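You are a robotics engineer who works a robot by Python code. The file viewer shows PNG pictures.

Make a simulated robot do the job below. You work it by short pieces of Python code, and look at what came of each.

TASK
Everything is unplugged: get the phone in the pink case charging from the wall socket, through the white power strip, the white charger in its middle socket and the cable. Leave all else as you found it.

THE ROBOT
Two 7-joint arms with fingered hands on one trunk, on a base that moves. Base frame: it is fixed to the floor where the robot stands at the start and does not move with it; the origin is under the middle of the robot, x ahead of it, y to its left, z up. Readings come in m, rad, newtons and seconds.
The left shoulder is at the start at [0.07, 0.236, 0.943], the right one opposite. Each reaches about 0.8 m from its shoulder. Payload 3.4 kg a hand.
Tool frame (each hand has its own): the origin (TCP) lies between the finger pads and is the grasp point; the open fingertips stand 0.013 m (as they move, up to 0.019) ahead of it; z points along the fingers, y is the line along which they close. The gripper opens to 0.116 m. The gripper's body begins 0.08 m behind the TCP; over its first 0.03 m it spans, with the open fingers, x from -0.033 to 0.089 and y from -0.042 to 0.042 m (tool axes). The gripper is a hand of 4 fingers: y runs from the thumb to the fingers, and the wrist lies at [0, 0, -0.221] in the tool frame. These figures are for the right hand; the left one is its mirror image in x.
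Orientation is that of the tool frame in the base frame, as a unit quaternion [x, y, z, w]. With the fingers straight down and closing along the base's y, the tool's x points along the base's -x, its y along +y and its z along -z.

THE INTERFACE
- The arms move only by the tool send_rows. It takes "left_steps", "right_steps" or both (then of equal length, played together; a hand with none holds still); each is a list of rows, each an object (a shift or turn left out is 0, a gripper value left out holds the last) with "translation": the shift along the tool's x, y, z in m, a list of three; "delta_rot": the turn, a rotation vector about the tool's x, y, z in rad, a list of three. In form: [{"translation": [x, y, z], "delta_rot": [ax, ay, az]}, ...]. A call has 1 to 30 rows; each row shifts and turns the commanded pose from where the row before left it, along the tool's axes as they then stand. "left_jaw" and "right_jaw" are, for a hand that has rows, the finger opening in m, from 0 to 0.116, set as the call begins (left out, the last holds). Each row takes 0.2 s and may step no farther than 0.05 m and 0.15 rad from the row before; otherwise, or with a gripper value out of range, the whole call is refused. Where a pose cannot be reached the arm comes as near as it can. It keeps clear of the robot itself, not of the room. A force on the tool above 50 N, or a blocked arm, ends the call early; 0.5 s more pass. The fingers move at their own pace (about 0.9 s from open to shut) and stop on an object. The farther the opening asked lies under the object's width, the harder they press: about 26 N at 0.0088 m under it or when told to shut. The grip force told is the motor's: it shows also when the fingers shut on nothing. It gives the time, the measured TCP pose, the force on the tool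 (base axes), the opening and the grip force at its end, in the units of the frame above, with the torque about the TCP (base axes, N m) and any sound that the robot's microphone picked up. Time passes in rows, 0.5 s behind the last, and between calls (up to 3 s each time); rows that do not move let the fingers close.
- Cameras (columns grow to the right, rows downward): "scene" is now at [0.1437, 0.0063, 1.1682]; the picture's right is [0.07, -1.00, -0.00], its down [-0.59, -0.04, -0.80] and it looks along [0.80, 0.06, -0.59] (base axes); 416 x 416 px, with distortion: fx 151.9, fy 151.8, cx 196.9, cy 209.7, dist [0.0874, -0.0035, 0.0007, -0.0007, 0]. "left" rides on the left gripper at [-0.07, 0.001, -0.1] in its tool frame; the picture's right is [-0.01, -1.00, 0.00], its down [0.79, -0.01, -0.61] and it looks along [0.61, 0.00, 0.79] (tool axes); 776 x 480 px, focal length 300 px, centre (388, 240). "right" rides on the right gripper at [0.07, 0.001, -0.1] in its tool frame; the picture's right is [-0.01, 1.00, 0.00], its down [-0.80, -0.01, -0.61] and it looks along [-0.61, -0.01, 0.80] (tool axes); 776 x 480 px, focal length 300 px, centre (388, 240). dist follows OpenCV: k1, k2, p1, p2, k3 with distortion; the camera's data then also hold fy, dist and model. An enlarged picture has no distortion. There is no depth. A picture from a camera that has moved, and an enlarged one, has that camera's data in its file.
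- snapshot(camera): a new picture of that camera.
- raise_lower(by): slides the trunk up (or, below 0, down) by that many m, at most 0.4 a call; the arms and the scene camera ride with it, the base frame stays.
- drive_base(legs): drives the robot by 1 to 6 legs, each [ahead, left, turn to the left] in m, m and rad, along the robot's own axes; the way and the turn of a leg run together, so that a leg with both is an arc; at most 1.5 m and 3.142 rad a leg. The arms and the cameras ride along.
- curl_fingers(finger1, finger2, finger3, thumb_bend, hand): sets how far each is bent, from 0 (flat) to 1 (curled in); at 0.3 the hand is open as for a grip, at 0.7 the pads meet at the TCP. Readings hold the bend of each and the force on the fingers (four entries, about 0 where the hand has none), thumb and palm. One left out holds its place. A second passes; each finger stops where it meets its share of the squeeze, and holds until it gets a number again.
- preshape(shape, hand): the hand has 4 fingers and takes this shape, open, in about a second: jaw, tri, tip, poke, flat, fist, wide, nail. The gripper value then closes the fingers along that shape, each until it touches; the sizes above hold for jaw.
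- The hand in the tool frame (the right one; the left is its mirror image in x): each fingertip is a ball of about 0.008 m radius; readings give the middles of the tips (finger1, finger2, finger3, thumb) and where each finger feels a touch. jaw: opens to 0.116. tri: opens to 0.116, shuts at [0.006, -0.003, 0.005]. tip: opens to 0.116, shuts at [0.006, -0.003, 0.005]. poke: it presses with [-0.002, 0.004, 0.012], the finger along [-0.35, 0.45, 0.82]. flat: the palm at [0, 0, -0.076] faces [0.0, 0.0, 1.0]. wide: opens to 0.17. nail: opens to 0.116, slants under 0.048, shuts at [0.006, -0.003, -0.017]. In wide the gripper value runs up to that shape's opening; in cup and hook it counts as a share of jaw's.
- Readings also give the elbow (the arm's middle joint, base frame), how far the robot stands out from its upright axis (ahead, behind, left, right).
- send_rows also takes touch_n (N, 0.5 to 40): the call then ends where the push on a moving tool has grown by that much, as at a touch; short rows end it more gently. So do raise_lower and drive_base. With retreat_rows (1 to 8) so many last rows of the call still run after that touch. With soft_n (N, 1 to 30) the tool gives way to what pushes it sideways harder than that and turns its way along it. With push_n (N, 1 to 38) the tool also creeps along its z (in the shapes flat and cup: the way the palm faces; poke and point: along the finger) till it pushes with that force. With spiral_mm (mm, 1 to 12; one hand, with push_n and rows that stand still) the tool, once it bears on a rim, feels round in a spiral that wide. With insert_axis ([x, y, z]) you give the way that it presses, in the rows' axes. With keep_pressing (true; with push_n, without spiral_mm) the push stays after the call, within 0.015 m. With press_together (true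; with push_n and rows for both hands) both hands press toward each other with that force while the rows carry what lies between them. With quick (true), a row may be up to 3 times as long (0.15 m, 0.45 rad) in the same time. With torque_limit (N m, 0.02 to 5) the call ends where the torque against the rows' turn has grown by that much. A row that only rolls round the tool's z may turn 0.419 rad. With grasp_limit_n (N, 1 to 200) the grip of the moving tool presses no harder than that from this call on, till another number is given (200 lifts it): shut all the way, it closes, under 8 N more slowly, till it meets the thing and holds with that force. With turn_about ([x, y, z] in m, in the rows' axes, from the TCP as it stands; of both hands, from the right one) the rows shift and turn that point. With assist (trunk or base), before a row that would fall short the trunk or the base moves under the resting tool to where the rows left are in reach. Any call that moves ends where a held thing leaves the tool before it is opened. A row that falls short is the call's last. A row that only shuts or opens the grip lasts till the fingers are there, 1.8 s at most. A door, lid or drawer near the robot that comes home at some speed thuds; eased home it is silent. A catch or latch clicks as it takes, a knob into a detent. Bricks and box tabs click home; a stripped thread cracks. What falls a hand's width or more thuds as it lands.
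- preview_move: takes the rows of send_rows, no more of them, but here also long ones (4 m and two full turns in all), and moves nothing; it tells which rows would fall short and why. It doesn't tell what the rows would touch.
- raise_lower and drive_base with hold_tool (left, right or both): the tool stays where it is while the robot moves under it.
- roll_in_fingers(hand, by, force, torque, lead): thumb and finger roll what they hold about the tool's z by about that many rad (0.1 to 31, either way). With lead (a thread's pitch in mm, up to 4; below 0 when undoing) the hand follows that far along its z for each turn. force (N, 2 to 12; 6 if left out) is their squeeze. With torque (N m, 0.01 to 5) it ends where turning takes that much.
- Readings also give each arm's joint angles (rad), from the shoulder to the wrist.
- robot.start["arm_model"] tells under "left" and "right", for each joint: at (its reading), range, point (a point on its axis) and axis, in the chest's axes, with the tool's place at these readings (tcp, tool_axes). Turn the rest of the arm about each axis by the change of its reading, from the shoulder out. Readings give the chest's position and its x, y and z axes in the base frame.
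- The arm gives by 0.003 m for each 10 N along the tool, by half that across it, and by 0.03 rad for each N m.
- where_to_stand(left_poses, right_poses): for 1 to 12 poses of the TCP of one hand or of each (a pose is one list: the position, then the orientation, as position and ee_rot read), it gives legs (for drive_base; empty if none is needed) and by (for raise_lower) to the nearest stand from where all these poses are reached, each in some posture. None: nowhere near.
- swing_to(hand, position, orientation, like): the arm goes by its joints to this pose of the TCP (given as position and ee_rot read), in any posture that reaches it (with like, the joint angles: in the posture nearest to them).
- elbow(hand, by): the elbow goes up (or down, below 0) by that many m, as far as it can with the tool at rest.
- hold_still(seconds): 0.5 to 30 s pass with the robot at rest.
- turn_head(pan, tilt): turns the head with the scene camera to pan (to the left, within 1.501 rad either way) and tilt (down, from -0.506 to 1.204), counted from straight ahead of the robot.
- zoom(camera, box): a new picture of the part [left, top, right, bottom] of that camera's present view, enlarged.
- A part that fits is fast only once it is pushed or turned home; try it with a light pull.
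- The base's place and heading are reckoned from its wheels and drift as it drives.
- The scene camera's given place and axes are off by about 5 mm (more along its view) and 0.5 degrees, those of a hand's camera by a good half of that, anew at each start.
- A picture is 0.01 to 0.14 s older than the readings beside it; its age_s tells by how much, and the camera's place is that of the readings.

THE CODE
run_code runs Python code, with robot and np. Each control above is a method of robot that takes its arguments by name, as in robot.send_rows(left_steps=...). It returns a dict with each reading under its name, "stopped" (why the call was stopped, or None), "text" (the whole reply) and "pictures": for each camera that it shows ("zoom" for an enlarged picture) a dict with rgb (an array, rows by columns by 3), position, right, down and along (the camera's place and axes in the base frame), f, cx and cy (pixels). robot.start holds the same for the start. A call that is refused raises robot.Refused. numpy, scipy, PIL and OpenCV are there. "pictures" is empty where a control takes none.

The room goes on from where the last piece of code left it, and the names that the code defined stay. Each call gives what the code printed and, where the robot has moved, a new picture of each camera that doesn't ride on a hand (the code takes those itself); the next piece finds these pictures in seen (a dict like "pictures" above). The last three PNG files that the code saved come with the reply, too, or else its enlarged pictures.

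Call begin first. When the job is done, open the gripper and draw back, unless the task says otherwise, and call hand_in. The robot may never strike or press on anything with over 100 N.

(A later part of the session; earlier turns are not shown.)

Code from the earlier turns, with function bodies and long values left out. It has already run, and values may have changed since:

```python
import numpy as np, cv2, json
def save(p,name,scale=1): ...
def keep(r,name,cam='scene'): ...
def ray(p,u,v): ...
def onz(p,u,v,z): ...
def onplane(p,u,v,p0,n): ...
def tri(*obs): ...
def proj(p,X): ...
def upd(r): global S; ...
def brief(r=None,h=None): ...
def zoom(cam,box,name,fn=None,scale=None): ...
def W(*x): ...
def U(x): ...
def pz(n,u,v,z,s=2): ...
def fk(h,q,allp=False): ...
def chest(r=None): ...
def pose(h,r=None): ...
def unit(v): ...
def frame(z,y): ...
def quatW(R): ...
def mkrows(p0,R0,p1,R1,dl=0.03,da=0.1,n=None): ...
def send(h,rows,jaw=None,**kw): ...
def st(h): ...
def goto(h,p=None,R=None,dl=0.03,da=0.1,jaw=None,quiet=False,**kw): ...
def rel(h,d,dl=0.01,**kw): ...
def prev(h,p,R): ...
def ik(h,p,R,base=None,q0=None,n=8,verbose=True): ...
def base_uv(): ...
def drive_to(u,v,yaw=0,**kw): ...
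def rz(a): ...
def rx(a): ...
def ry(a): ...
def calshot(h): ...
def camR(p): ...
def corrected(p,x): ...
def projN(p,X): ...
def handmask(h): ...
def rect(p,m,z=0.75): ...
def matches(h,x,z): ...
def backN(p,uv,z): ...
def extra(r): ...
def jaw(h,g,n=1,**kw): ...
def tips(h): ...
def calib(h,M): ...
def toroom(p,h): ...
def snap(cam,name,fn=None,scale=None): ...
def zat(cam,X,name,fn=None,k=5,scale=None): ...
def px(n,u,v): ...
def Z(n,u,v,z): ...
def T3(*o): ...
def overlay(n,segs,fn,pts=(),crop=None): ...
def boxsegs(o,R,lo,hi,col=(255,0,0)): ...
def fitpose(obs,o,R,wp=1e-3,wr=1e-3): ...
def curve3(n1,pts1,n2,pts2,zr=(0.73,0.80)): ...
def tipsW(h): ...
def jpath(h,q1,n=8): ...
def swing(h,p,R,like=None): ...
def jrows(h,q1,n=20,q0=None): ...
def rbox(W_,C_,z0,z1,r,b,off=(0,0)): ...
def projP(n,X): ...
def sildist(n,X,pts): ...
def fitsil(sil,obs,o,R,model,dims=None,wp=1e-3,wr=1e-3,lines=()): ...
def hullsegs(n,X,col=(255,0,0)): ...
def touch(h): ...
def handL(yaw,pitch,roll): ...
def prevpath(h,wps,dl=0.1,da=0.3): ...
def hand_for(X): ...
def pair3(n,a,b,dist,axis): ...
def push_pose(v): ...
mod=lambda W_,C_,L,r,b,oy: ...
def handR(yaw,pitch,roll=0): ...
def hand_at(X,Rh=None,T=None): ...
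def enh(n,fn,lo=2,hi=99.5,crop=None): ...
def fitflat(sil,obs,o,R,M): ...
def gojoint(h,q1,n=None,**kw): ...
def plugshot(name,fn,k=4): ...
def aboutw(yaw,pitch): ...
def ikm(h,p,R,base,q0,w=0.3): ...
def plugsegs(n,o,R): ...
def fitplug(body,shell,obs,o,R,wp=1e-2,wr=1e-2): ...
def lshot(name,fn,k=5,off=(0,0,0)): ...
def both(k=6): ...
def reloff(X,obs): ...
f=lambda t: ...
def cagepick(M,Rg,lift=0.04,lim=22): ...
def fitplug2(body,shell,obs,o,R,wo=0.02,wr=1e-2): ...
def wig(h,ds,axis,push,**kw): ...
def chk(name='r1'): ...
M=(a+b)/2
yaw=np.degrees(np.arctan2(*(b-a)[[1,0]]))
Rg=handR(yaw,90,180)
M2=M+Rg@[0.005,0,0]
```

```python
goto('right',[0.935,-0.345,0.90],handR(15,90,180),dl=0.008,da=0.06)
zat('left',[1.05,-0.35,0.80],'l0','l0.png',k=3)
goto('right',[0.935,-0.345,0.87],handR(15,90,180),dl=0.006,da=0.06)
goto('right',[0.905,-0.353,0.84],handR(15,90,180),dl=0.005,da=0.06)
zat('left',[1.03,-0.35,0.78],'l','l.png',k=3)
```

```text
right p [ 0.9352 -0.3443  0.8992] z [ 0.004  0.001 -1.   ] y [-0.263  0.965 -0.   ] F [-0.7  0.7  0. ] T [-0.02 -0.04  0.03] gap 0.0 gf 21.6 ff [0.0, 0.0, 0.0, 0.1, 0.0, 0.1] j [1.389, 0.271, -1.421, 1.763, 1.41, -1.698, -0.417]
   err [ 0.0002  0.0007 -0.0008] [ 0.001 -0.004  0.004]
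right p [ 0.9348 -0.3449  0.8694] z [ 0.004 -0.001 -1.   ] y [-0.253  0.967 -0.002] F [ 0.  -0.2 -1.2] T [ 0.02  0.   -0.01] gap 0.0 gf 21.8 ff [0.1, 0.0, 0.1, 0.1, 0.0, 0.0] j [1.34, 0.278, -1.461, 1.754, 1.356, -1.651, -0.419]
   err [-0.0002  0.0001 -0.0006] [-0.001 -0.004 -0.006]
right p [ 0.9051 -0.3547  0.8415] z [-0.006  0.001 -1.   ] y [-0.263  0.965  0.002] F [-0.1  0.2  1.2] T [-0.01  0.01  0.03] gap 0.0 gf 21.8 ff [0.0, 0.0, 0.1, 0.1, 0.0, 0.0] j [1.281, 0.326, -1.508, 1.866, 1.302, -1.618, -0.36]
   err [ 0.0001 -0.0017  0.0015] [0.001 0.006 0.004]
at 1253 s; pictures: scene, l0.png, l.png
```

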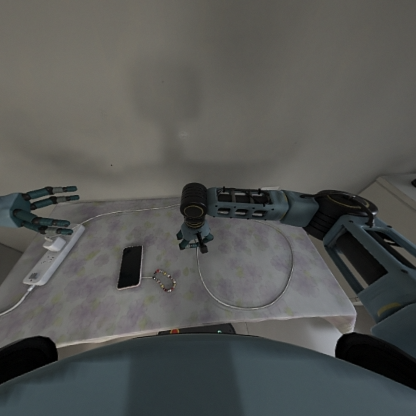

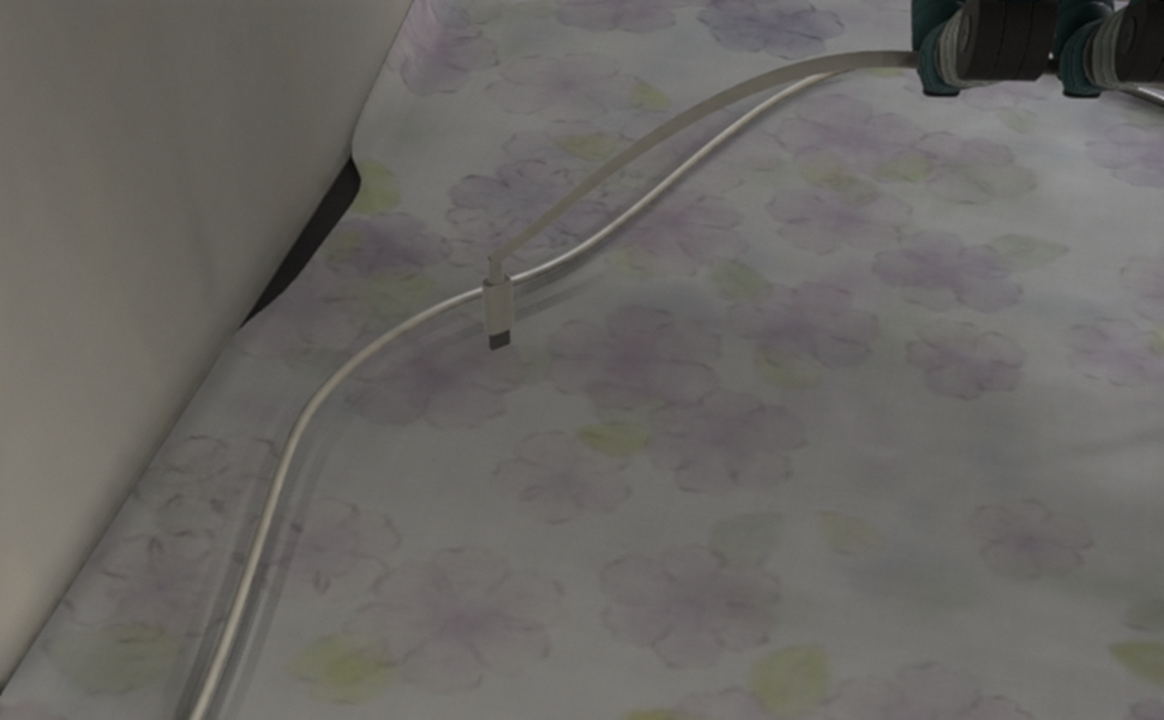

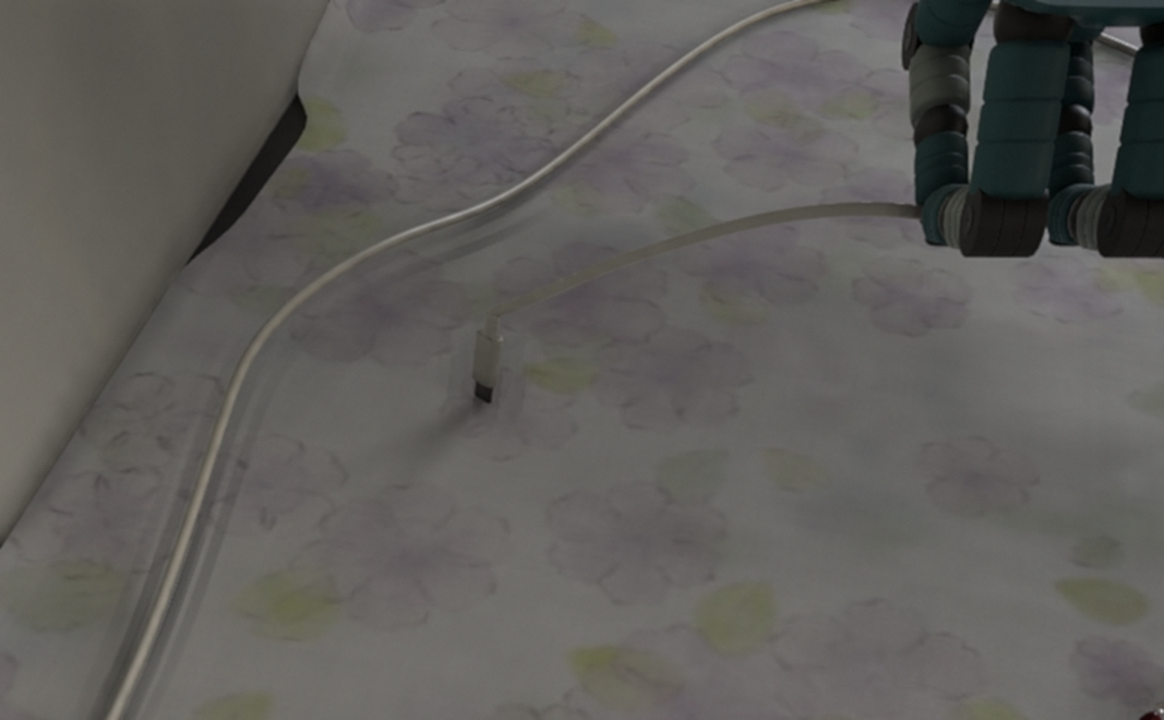

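```python
goto('right',[0.875,-0.361,0.832],handR(15,90,180),dl=0.005,da=0.06)
zat('left',[1.0,-0.35,0.77],'l0','l0.png',k=3)
goto('right',[0.86,-0.366,0.78],handR(15,90,180),dl=0.005,da=0.06)
zat('left',[1.0,-0.35,0.77],'l','l.png',k=3); snap('scene','s','s.png')
```

```text
right p [ 0.8738 -0.3604  0.8296] z [ 0.002 -0.001 -1.   ] y [-0.261  0.965 -0.002] F [-1.2 -0.   0.2] T [ 0.02 -0.03  0.  ] gap 0.0 gf 21.8 ff [0.0, 0.0, 0.1, 0.1, 0.1, 0.1] j [1.271, 0.368, -1.555, 1.993, 1.272, -1.6, -0.265]
   err [-0.0012  0.0006 -0.0024] [-0.001 -0.002  0.002]
right p [ 0.8616 -0.3658  0.7823] z [ 0.002 -0.001 -1.   ] y [-0.261  0.965 -0.002] F [ 0.5  0.5 -0.2] T [ 0.03  0.01 -0.02] gap 0.0 gf 22.3 ff [0.1, 0.0, 0.0, 0.0, 0.1, 0.1] j [1.192, 0.387, -1.642, 1.988, 1.157, -1.52, -0.258]
   err [0.0016 0.0002 0.0023] [-0.001 -0.002  0.002]
at 1258 s; pictures: scene, l0.png, l.png, s.png
```

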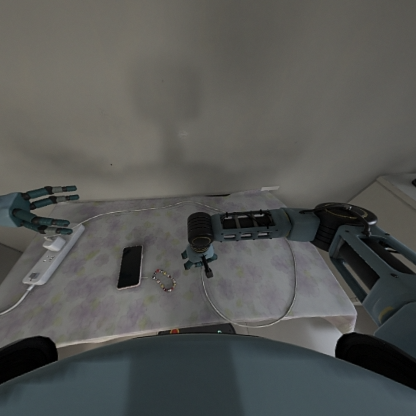

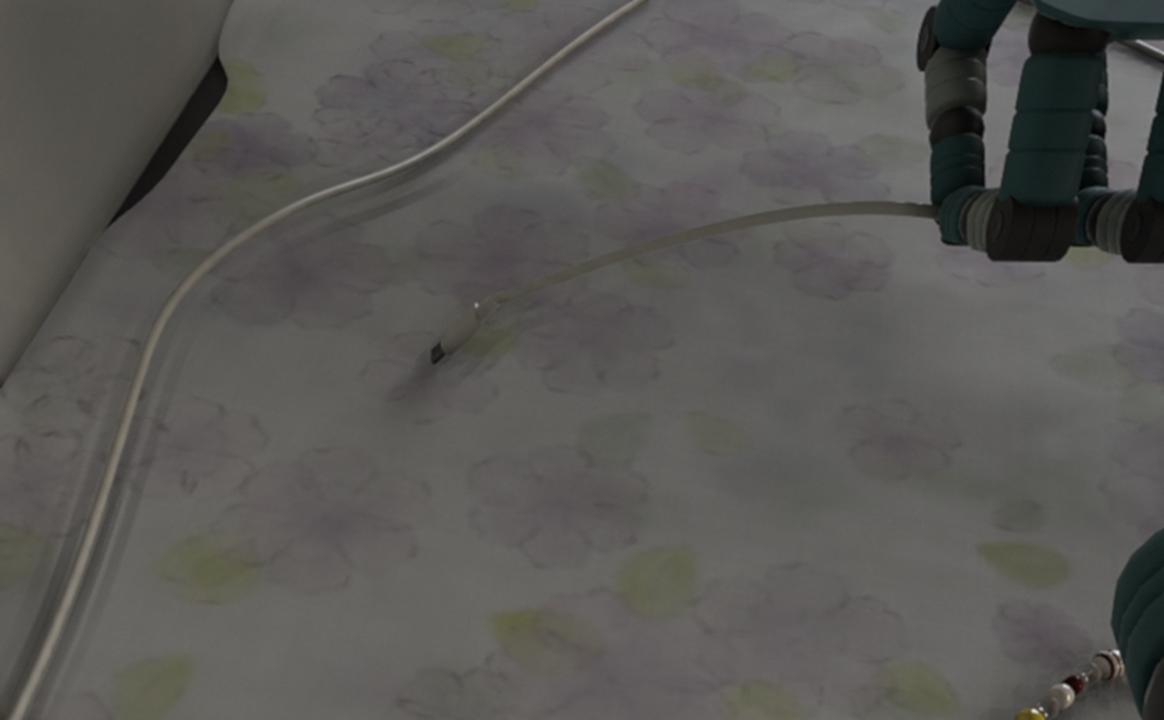

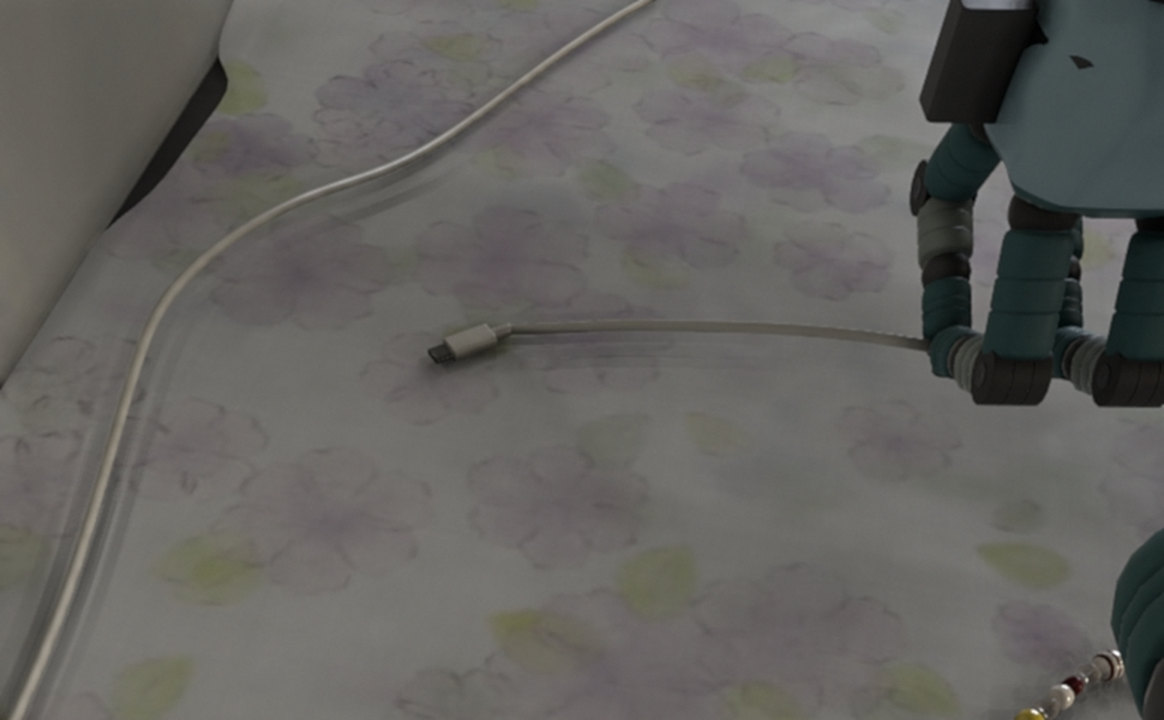

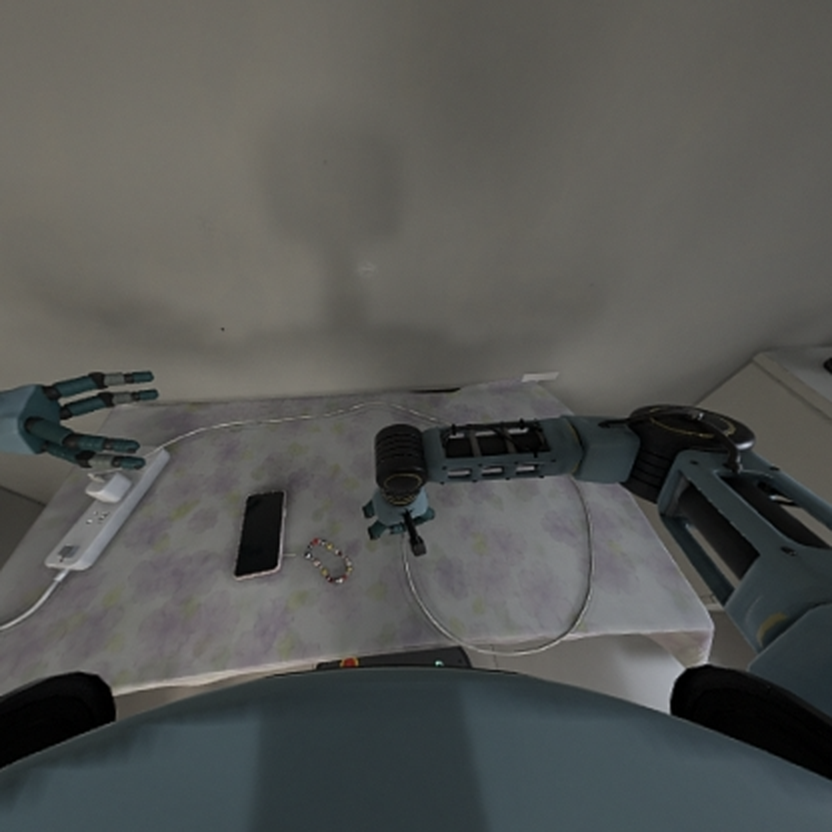

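```python
goto('right',[0.857,-0.366,0.752],handR(15,90,180),dl=0.005,da=0.06,quiet=True)
rel('right',(0,0,-0.014),dl=0.002,touch_n=2.5)
jaw('right',0.03,4)
rel('right',(0,0,0.04),dl=0.007)
goto('right',[1.02,-0.325,0.80],handR(25,90,180),dl=0.02)
snap('right','r','r.png'); snap('scene','s','s.png')
```

```text
STOPPED: stopped in row 7 (right hand): the force on the tool changed by as much as was asked; the commanded pose now lies on the row's line, as far along as the tool got
  >> stopped in row 7 (right hand): the force on the tool changed by as much as was asked; the commanded pose now lies on the row's line, as far along as the tool got
right p [ 0.8566 -0.3655  0.7417] z [ 0.001  0.006 -1.   ] y [-0.253  0.967  0.006] F [0.1 0.2 1.7] T [ 0.01 -0.07  0.  ] gap 0.0 gf 21.6 ff [0.0, 0.0, 0.0, 0.1, 0.0, 0.0] j [1.126, 0.384, -1.7, 1.937, 1.073, -1.449, -0.264]
right p [ 0.8561 -0.3656  0.7833] z [ 0.001  0.006 -1.   ] y [-0.253  0.967  0.006] F [-0.1  0.4  0.2] T [ 0.01 -0.03 -0.01] gap 0.0311 gf 0.1 ff [0.0, 0.0, 0.0, 0.0, 0.0, 0.0] j [1.178, 0.394, -1.634, 2.011, 1.15, -1.529, -0.239]
right p [ 1.0195 -0.3255  0.7982] z [-0.003 -0.003 -1.   ] y [-0.419  0.908 -0.002] F [0.3 0.1 0.2] T [-0.03 -0.03  0.04] gap 0.0311 gf 0.1 ff [0.0, 0.0, 0.0, 0.0, 0.0, 0.0] j [1.279, 0.066, -1.524, 1.213, 1.288, -1.499, -0.901]
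   err [-0.0005 -0.0005 -0.0018] [-0.003  0.003 -0.004]
at 1267 s; pictures: scene, r.png, s.png
```

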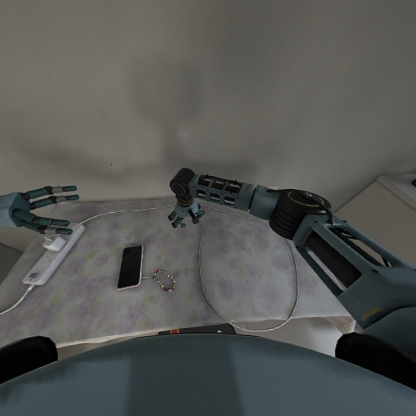

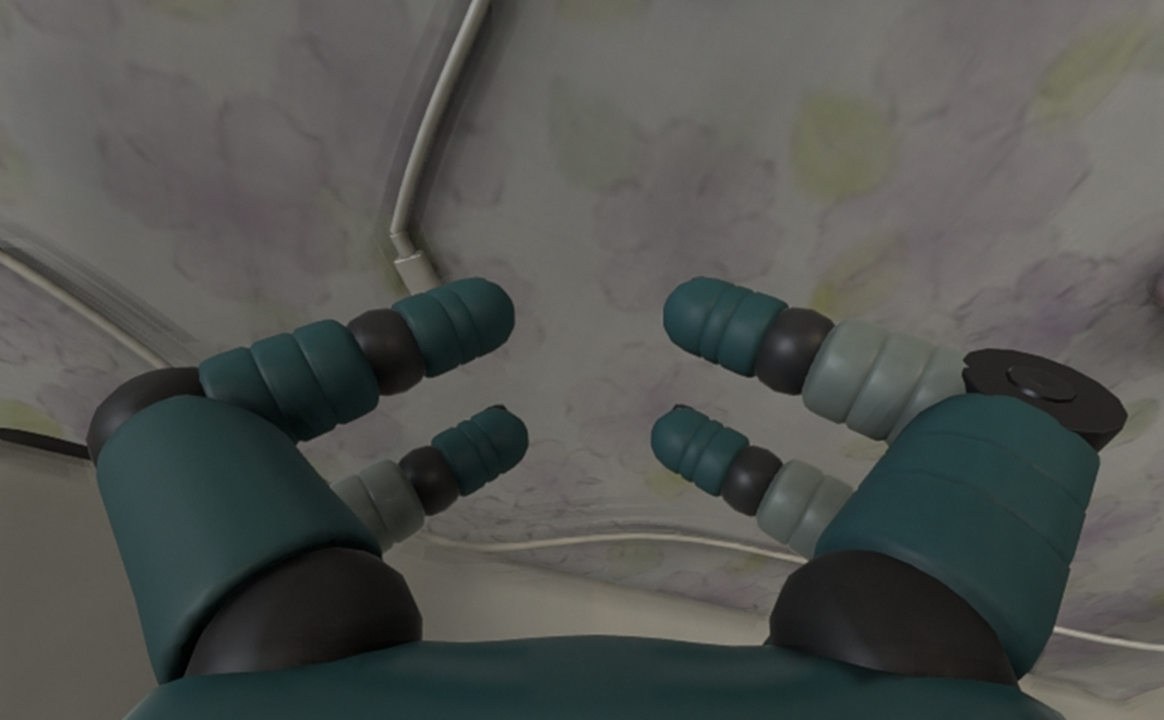

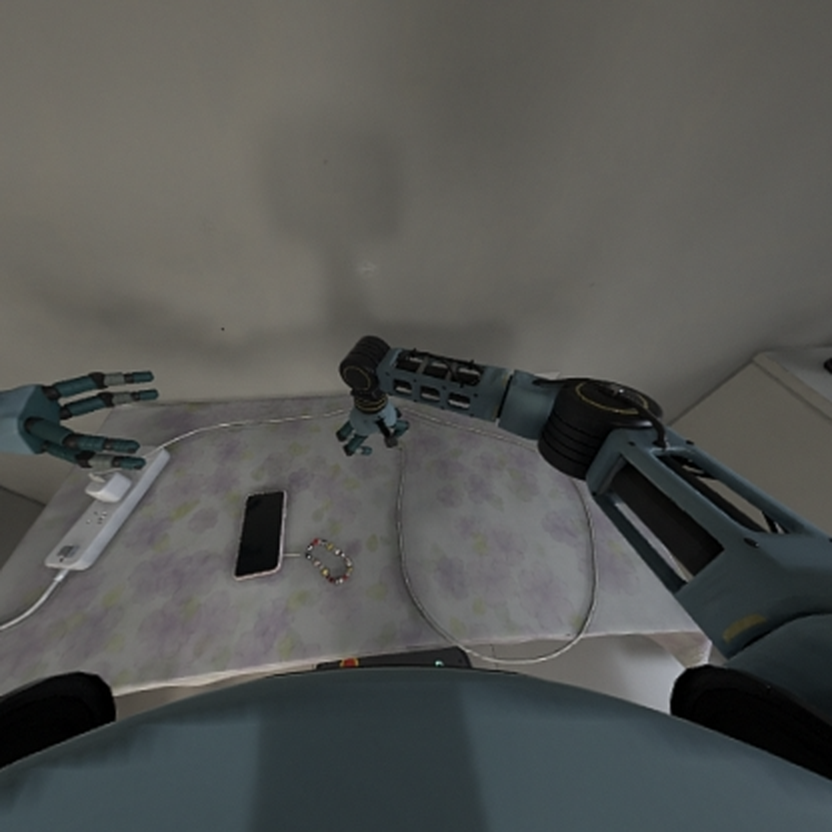

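```python
M=Z('r',418,275,0.7568); print(M)
Rg=handR(40,90,180); pg=M-Rg@[-0.019,0,0]; pg[2]=0.775
goto('right',pg,Rg,dl=0.015,jaw=0.038)
snap('right','r','r.png'); zat('right',M,'r1','r1.png',k=4)
```

```text
[ 1.0439 -0.3769  0.7568]
right p [ 1.032  -0.3897  0.7736] z [-0.004 -0.002 -1.   ] y [-0.645  0.764  0.001] F [ 0.2  0.  -0.7] T [-0.01  0.02  0.  ] gap 0.037 gf 0.0 ff [0.0, 0.0, 0.1, 0.1, 0.0, 0.0] j [1.274, 0.246, -1.574, 1.302, 1.311, -1.424, -1.244]
   err [ 0.0027 -0.0006 -0.0014] [-0.002  0.004  0.003]
at 1269 s; pictures: scene, r.png, r1.png
```

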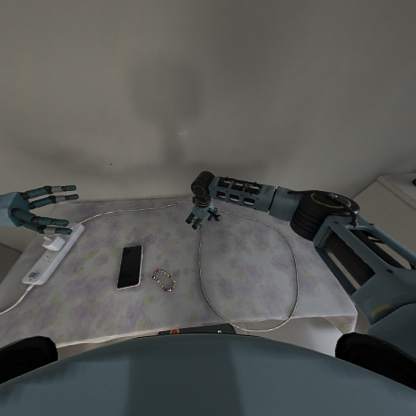

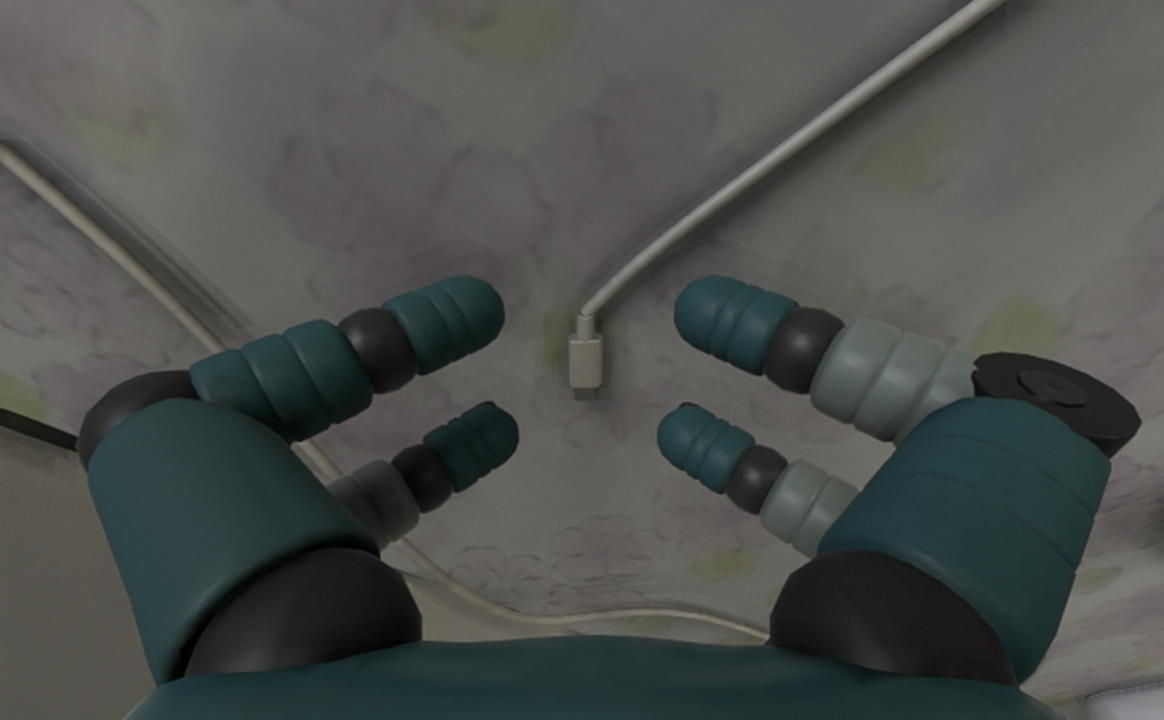

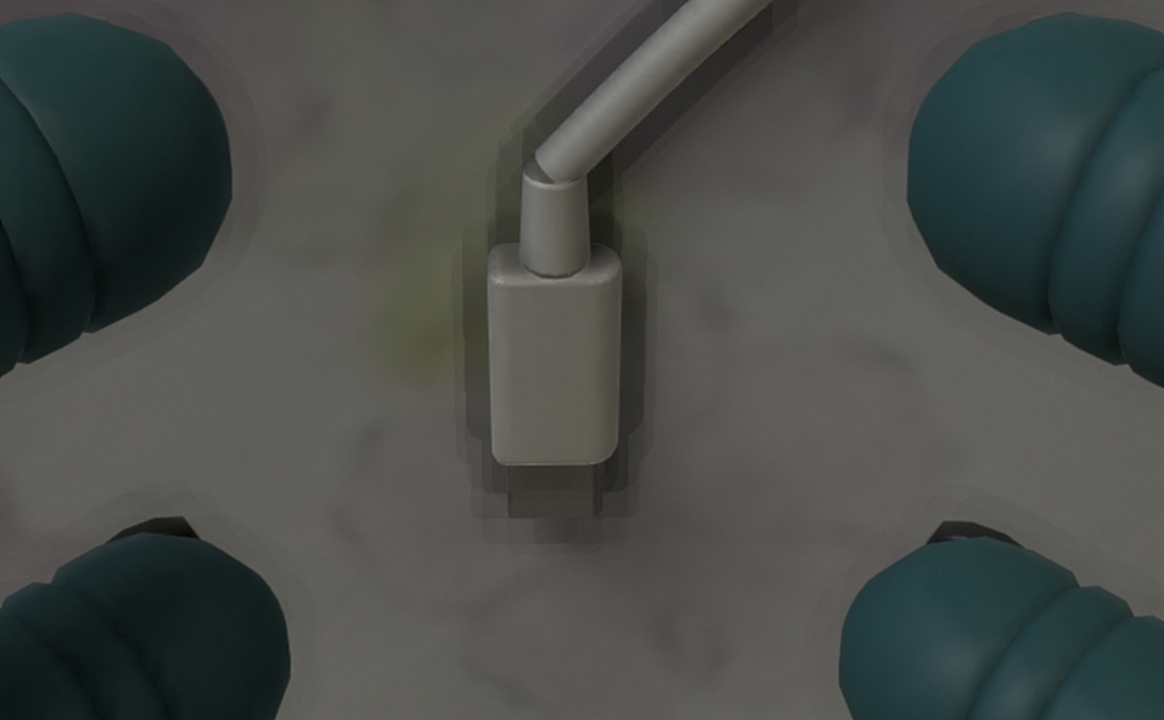

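```python
a=Z('r1',554,286,0.7568); b=Z('r1',555,462,0.7568); print(a,b,np.linalg.norm(a-b),np.degrees(np.arctan2(*(b-a)[[1,0]])))
e=unit(b-a); M=(a+b)/2-e*0.003
Rg=handR(33,90,180); pg=M-Rg@[-0.019,0,0]; pg[2]=0.752
goto('right',pg,Rg,dl=0.005,touch_n=4)
rel('right',(0,0,-0.012),dl=0.002,touch_n=2.5)
snap('right','r','r.png'); zat('right',M,'r1','r1.png',k=3)
```

```text
[ 1.0398 -0.383   0.7568] [ 1.0532 -0.3716  0.7568] 0.017619619935424657 40.43969984926283
right p [ 1.0269 -0.3873  0.7537] z [-0.003 -0.003 -1.   ] y [-0.545  0.839 -0.001] F [-0.1  0.4 -0.3] T [ 0.02 -0.03  0.  ] gap 0.037 gf 0.1 ff [0.0, 0.1, 0.0, 0.0, 0.0, 0.0] j [1.232, 0.237, -1.583, 1.286, 1.276, -1.395, -1.117]
   err [-0.0014  0.0023  0.0017] [-0.003  0.003  0.   ]
STOPPED: stopped in row 6 (right hand): the force on the tool changed by as much as was asked; the commanded pose now lies on the row's line, as far along as the tool got
  >> stopped in row 6 (right hand): the force on the tool changed by as much as was asked; the commanded pose now lies on the row's line, as far along as the tool got
right p [ 1.0269 -0.389   0.7447] z [-0.001 -0.003 -1.   ] y [-0.545  0.839 -0.002] F [ 0.5 -0.1  1.4] T [ 0.02 -0.03  0.  ] gap 0.0371 gf 0.1 ff [0.0, 0.0, 0.1, 0.0, 0.0, 0.0] j [1.216, 0.23, -1.587, 1.269, 1.265, -1.379, -1.124]
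at 1273 s; pictures: scene, r.png, r1.png
```

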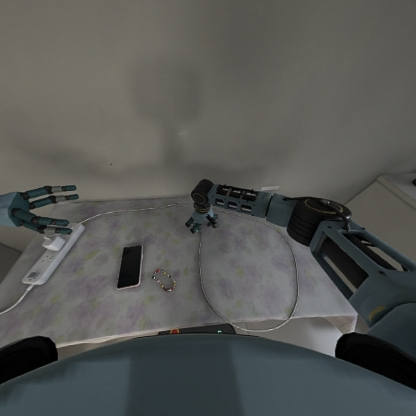

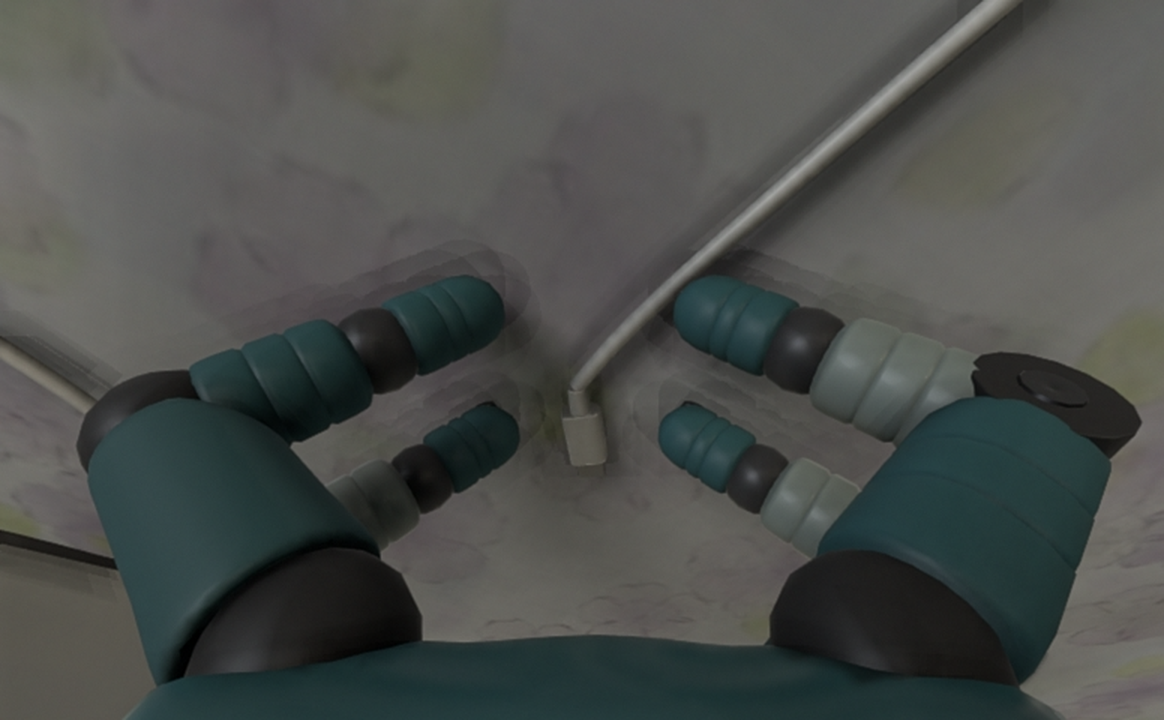

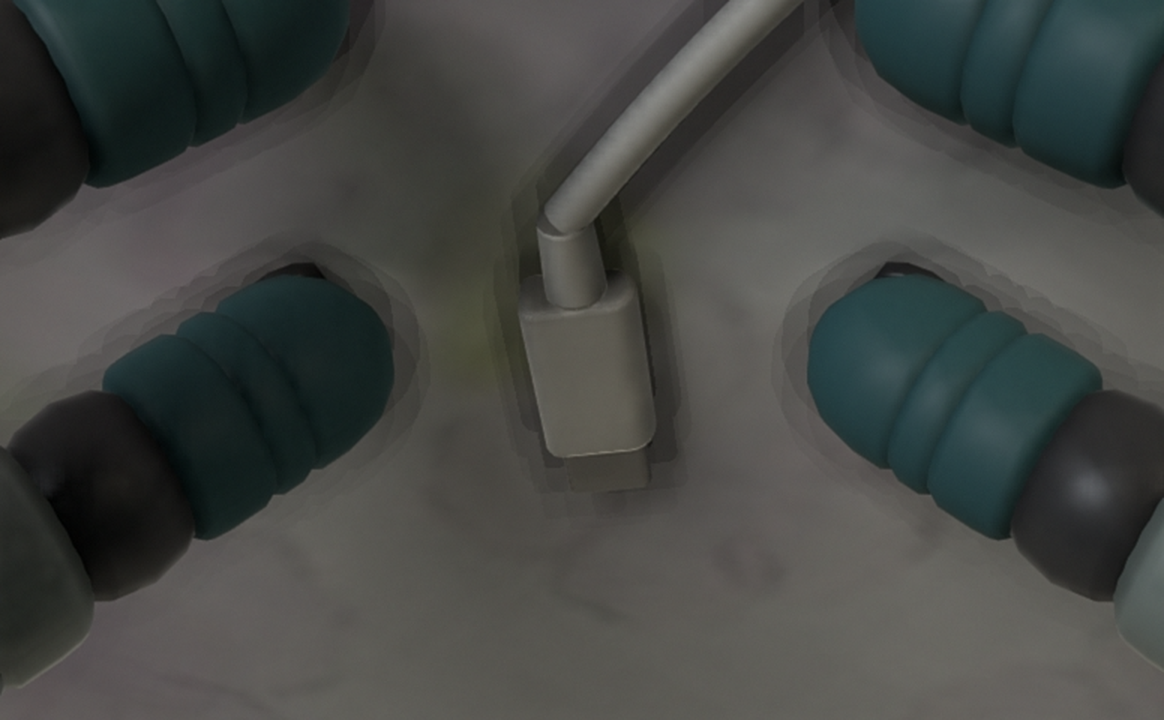

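```python
a=Z('r1',578,319,0.7568); b=Z('r1',602,452,0.7568); print(a,b,np.linalg.norm(a-b),np.degrees(np.arctan2(*(b-a)[[1,0]])))
rel('right',(0,0,0.012),dl=0.004)
jaw('right',0.02,3)
e=unit(b-a); M=(a+b)/2-e*0.002
Rg=handR(44,90,180); pg=M-Rg@[-0.019,0,0]; pg[2]=0.752
goto('right',pg,Rg,dl=0.005,da=0.05,touch_n=4)
rel('right',(0,0,-0.012),dl=0.002,touch_n=2.5)
snap('right','r','r.png'); zat('right',M,'r1','r1.png',k=4)
```

```text
[ 1.04   -0.3824  0.7568] [ 1.0533 -0.3712  0.7568] 0.01737921519758289 40.02861976875715
right p [ 1.0274 -0.3868  0.7553] z [-0.001 -0.003 -1.   ] y [-0.545  0.839 -0.002] F [-0.   0.2  0. ] T [-0.05  0.02  0.03] gap 0.0373 gf 0.0 ff [0.0, 0.1, 0.0, 0.1, 0.1, 0.1] j [1.232, 0.241, -1.576, 1.295, 1.274, -1.401, -1.114]
right p [ 1.0302 -0.3927  0.751 ] z [-0.001  0.002 -1.   ] y [-0.698  0.716  0.002] F [-0.3 -0.1 -0.6] T [-0.02 -0.    0.02] gap 0.0195 gf 0.3 ff [0.0, 0.1, 0.0, 0.1, 0.1, 0.0] j [1.234, 0.243, -1.583, 1.272, 1.281, -1.384, -1.332]
   err [-0.0013 -0.0014 -0.001 ] [0.002 0.001 0.004]
STOPPED: stopped in row 6 (right hand): the force on the tool changed by as much as was asked; the commanded pose now lies on the row's line, as far along as the tool got
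  >> stopped in row 6 (right hand): the force on the tool changed by as much as was asked; the commanded pose now lies on the row's line, as far along as the tool got
right p [ 1.031  -0.3931  0.7424] z [-0.002 -0.001 -1.   ] y [-0.696  0.718  0.001] F [-0.3  0.1 -0.1] T [-0.02 -0.   -0.03] gap 0.0201 gf 0.1 ff [0.0, 0.1, 0.0, 0.0, 0.1, 0.0] j [1.218, 0.236, -1.588, 1.257, 1.271, -1.37, -1.335]
at 1278 s; pictures: scene, r.png, r1.png
```

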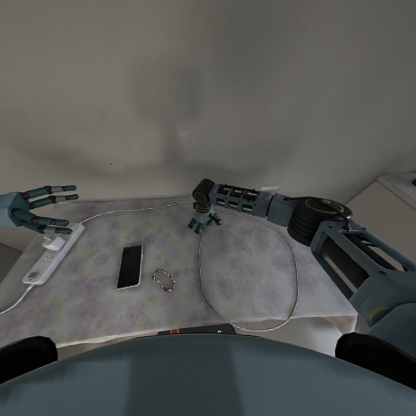

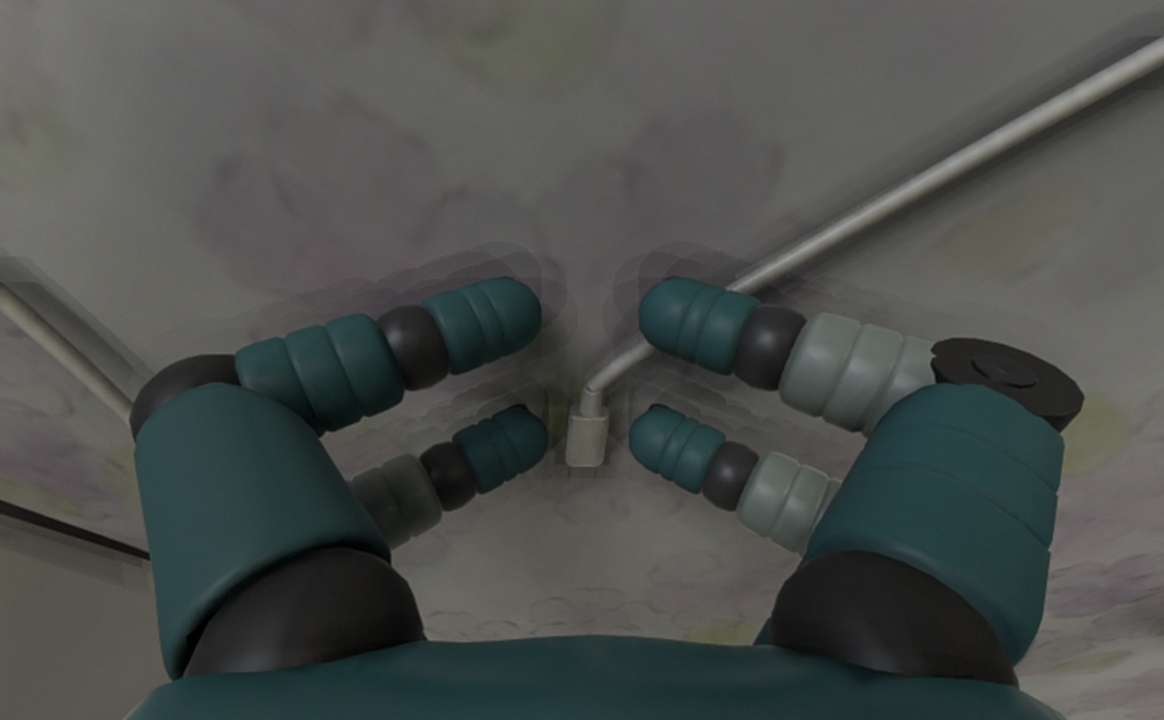

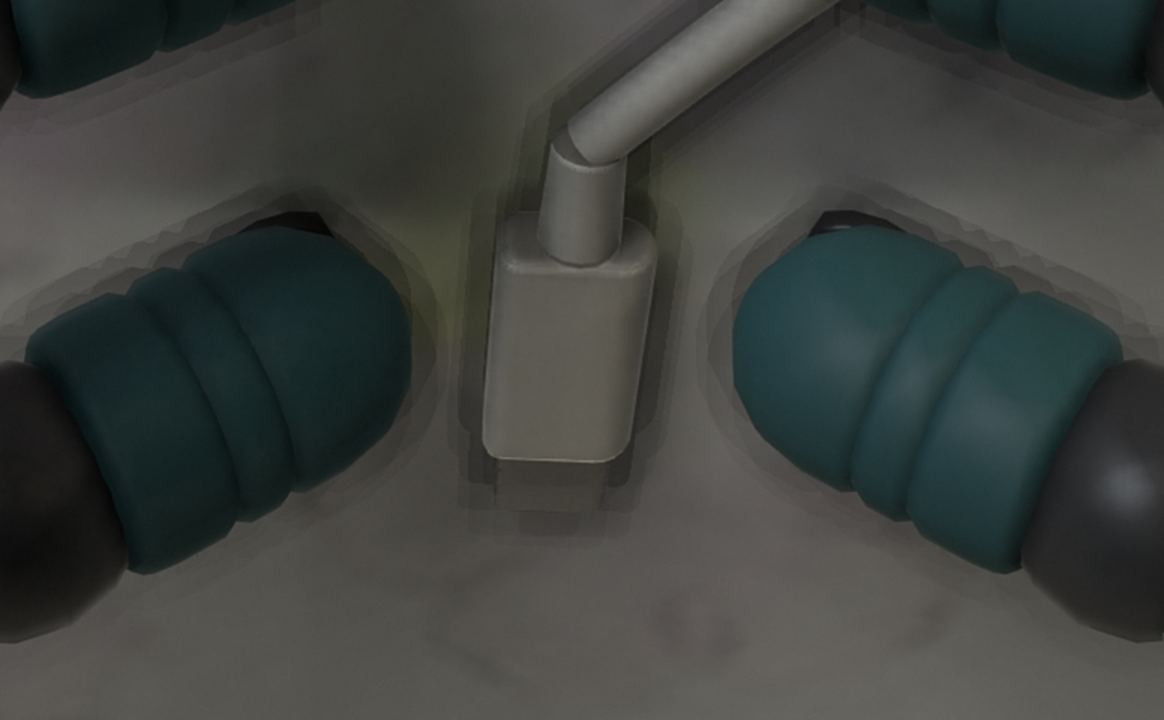

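```python
r=send('right',[{}]*3,push_n=3)
r=send('right',[{}]*12,0.0,grasp_limit_n=5,push_n=3); st('right')
plugshot('r0','r0.png')
jaw('right',0.0,3,grasp_limit_n=16); st('right')
rel('right',(0,0,0.02),dl=0.005); touch('right')
snap('right','r','r.png'); plugshot('r1','r1.png')
```

```text
right p [ 1.0314 -0.3924  0.7423] z [-0.002 -0.001 -1.   ] y [-0.696  0.718  0.001] F [1.  0.1 3.2] T [0.01 0.   0.  ] gap 0.0001 gf 4.7 ff [0.0, 2.1, 2.0, 0.1, 0.0, 0.1] j [1.218, 0.237, -1.587, 1.258, 1.271, -1.372, -1.335]
right p [ 1.0312 -0.3924  0.742 ] z [ 0.  0. -1.] y [-0.696  0.718  0.   ] F [ 0.4 -0.6  2. ] T [ 0.03 -0.04  0.02] gap 0.0001 gf 16.2 ff [0.0, 11.2, 10.6, 0.1, 0.0, 0.0] j [1.218, 0.237, -1.587, 1.26, 1.269, -1.372, -1.333]
right p [ 1.0322 -0.3933  0.7608] z [-0.002 -0.001 -1.   ] y [-0.696  0.718  0.001] F [-0.   0.7  0. ] T [-0.    0.01 -0.02] gap 0.0001 gf 15.8 ff [0.1, 10.3, 10.6, 0.0, 0.1, 0.0] j [1.243, 0.251, -1.567, 1.295, 1.283, -1.408, -1.321]
['right_touch: [-, [-0.0192, 0.0049, -0.0103], [-0.0189, -0.0049, -0.0095], -]']
at 1284 s; pictures: scene, r0.png, r.png, r1.png
```

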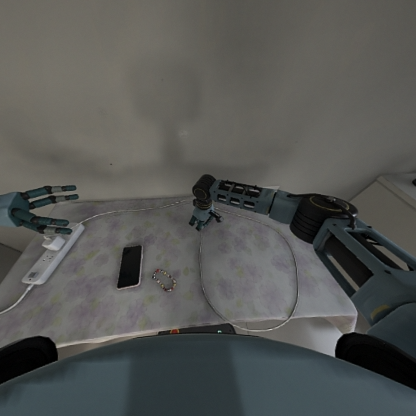

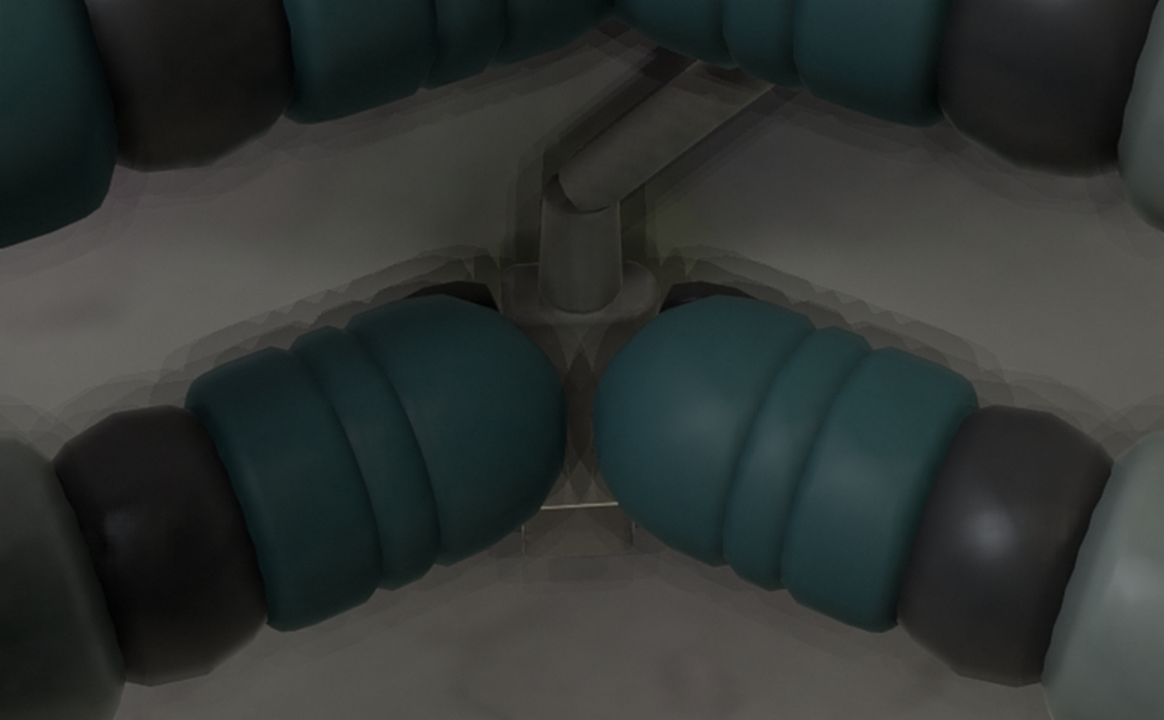

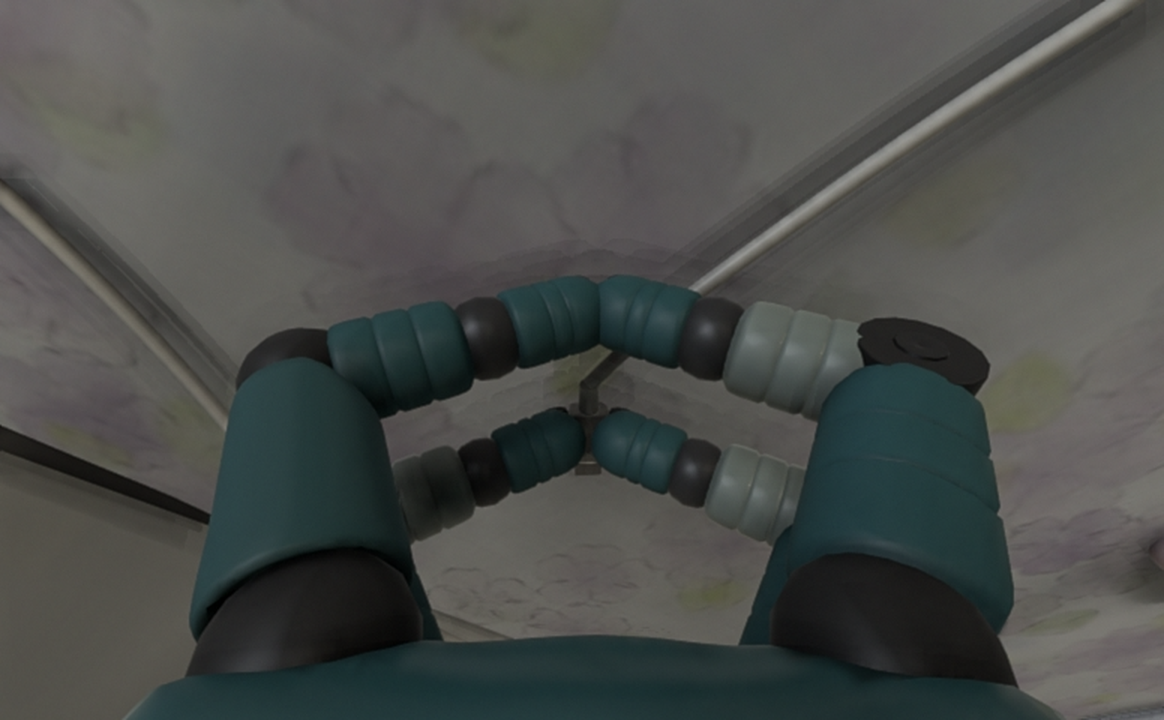

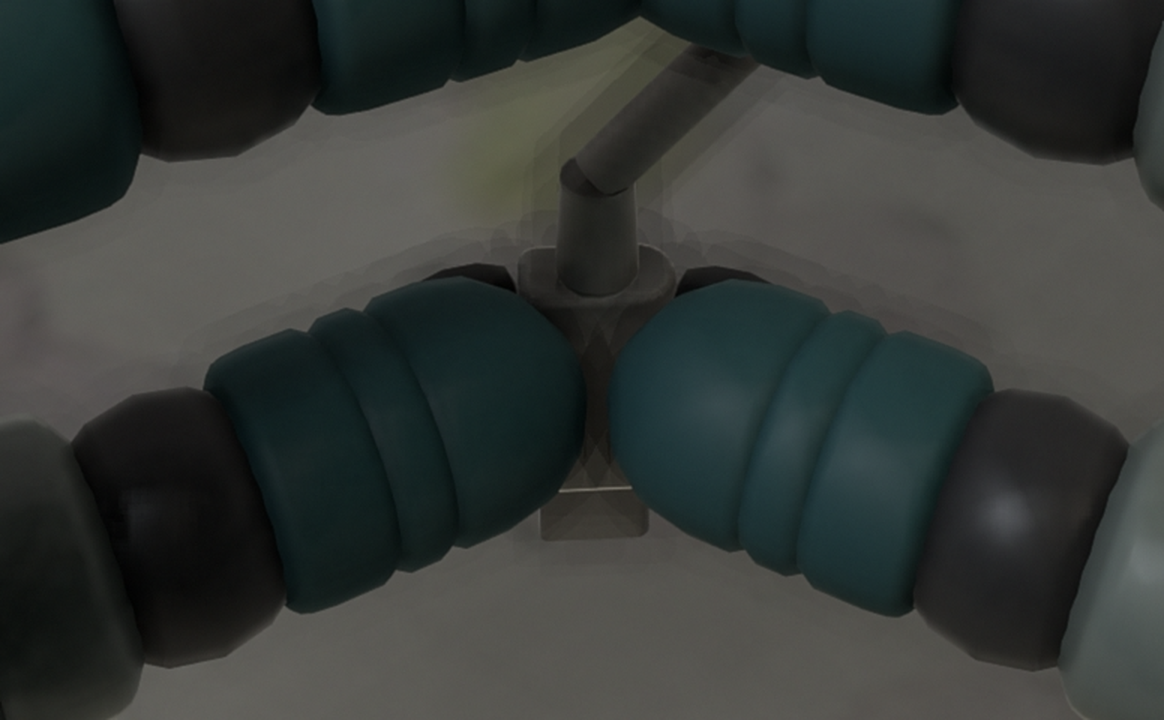

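```python
goto('right',[1.0,-0.36,0.88],handR(35,90,180),dl=0.012,da=0.06)
drive_to(0.45,-0.22,base_uv()[2]); st('right'); touch('right')
snap('scene','s0','s0.png')
drive_to(0.45,-0.13,base_uv()[2]); st('right')
goto('right',[0.80,-0.13,0.87],handR(15,90,180),dl=0.012,da=0.06); touch('right')
snap('scene','s','s.png'); snap('right','r','r.png')
```

```text
right p [ 0.9984 -0.36    0.8812] z [ 0.009 -0.001 -1.   ] y [-0.574  0.819 -0.006] F [ 0.1 -0.1  0.2] T [-0.01 -0.    0.01] gap 0.0001 gf 16.4 ff [0.0, 10.2, 10.7, 0.1, 0.0, 0.0] j [1.396, 0.253, -1.442, 1.524, 1.391, -1.641, -0.979]
   err [-0.0016  0.      0.0012] [-0.001 -0.009  0.   ]
base [ 0.4501 -0.2192 -0.045   1.1289]
right p [ 0.9116 -0.2361  0.8825] z [ 0.007 -0.001 -1.   ] y [-0.577  0.817 -0.005] F [ 0.3 -0.6 -1.2] T [-0.02 -0.06  0.01] gap 0.0001 gf 16.5 ff [0.0, 10.2, 10.8, 0.1, 0.0, 0.0] j [1.398, 0.253, -1.442, 1.524, 1.391, -1.641, -0.979]
['right_touch: [-, [-0.0182, 0.0047, -0.0112], [-0.0184, -0.0054, -0.0101], -]']
base [ 0.4466 -0.1317 -0.05    1.1283]
right p [ 0.9107 -0.1439  0.8807] z [ 0.007 -0.001 -1.   ] y [-0.577  0.817 -0.005] F [-0.2  0.5 -0.2] T [-0.03 -0.04  0.  ] gap 0.0001 gf 16.3 ff [0.0, 10.2, 10.8, 0.0, 0.0, 0.1] j [1.398, 0.251, -1.442, 1.522, 1.391, -1.641, -0.979]
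right p [ 0.8005 -0.1326  0.8703] z [-0.002  0.001 -1.   ] y [-0.261  0.965  0.002] F [ 0.1 -0.2 -0.6] T [ 0.01 -0.04  0.02] gap 0.0001 gf 15.7 ff [0.0, 10.2, 10.8, 0.1, 0.0, 0.1] j [1.304, 0.309, -1.449, 1.932, 1.346, -1.693, -0.286]
   err [ 0.0005 -0.0026  0.0003] [0.001 0.002 0.002]
['right_touch: [-, [-0.0193, 0.0056, -0.01], [-0.0187, -0.0065, -0.0101], -]']
at 1293 s; pictures: scene, s0.png, s.png, r.png
```

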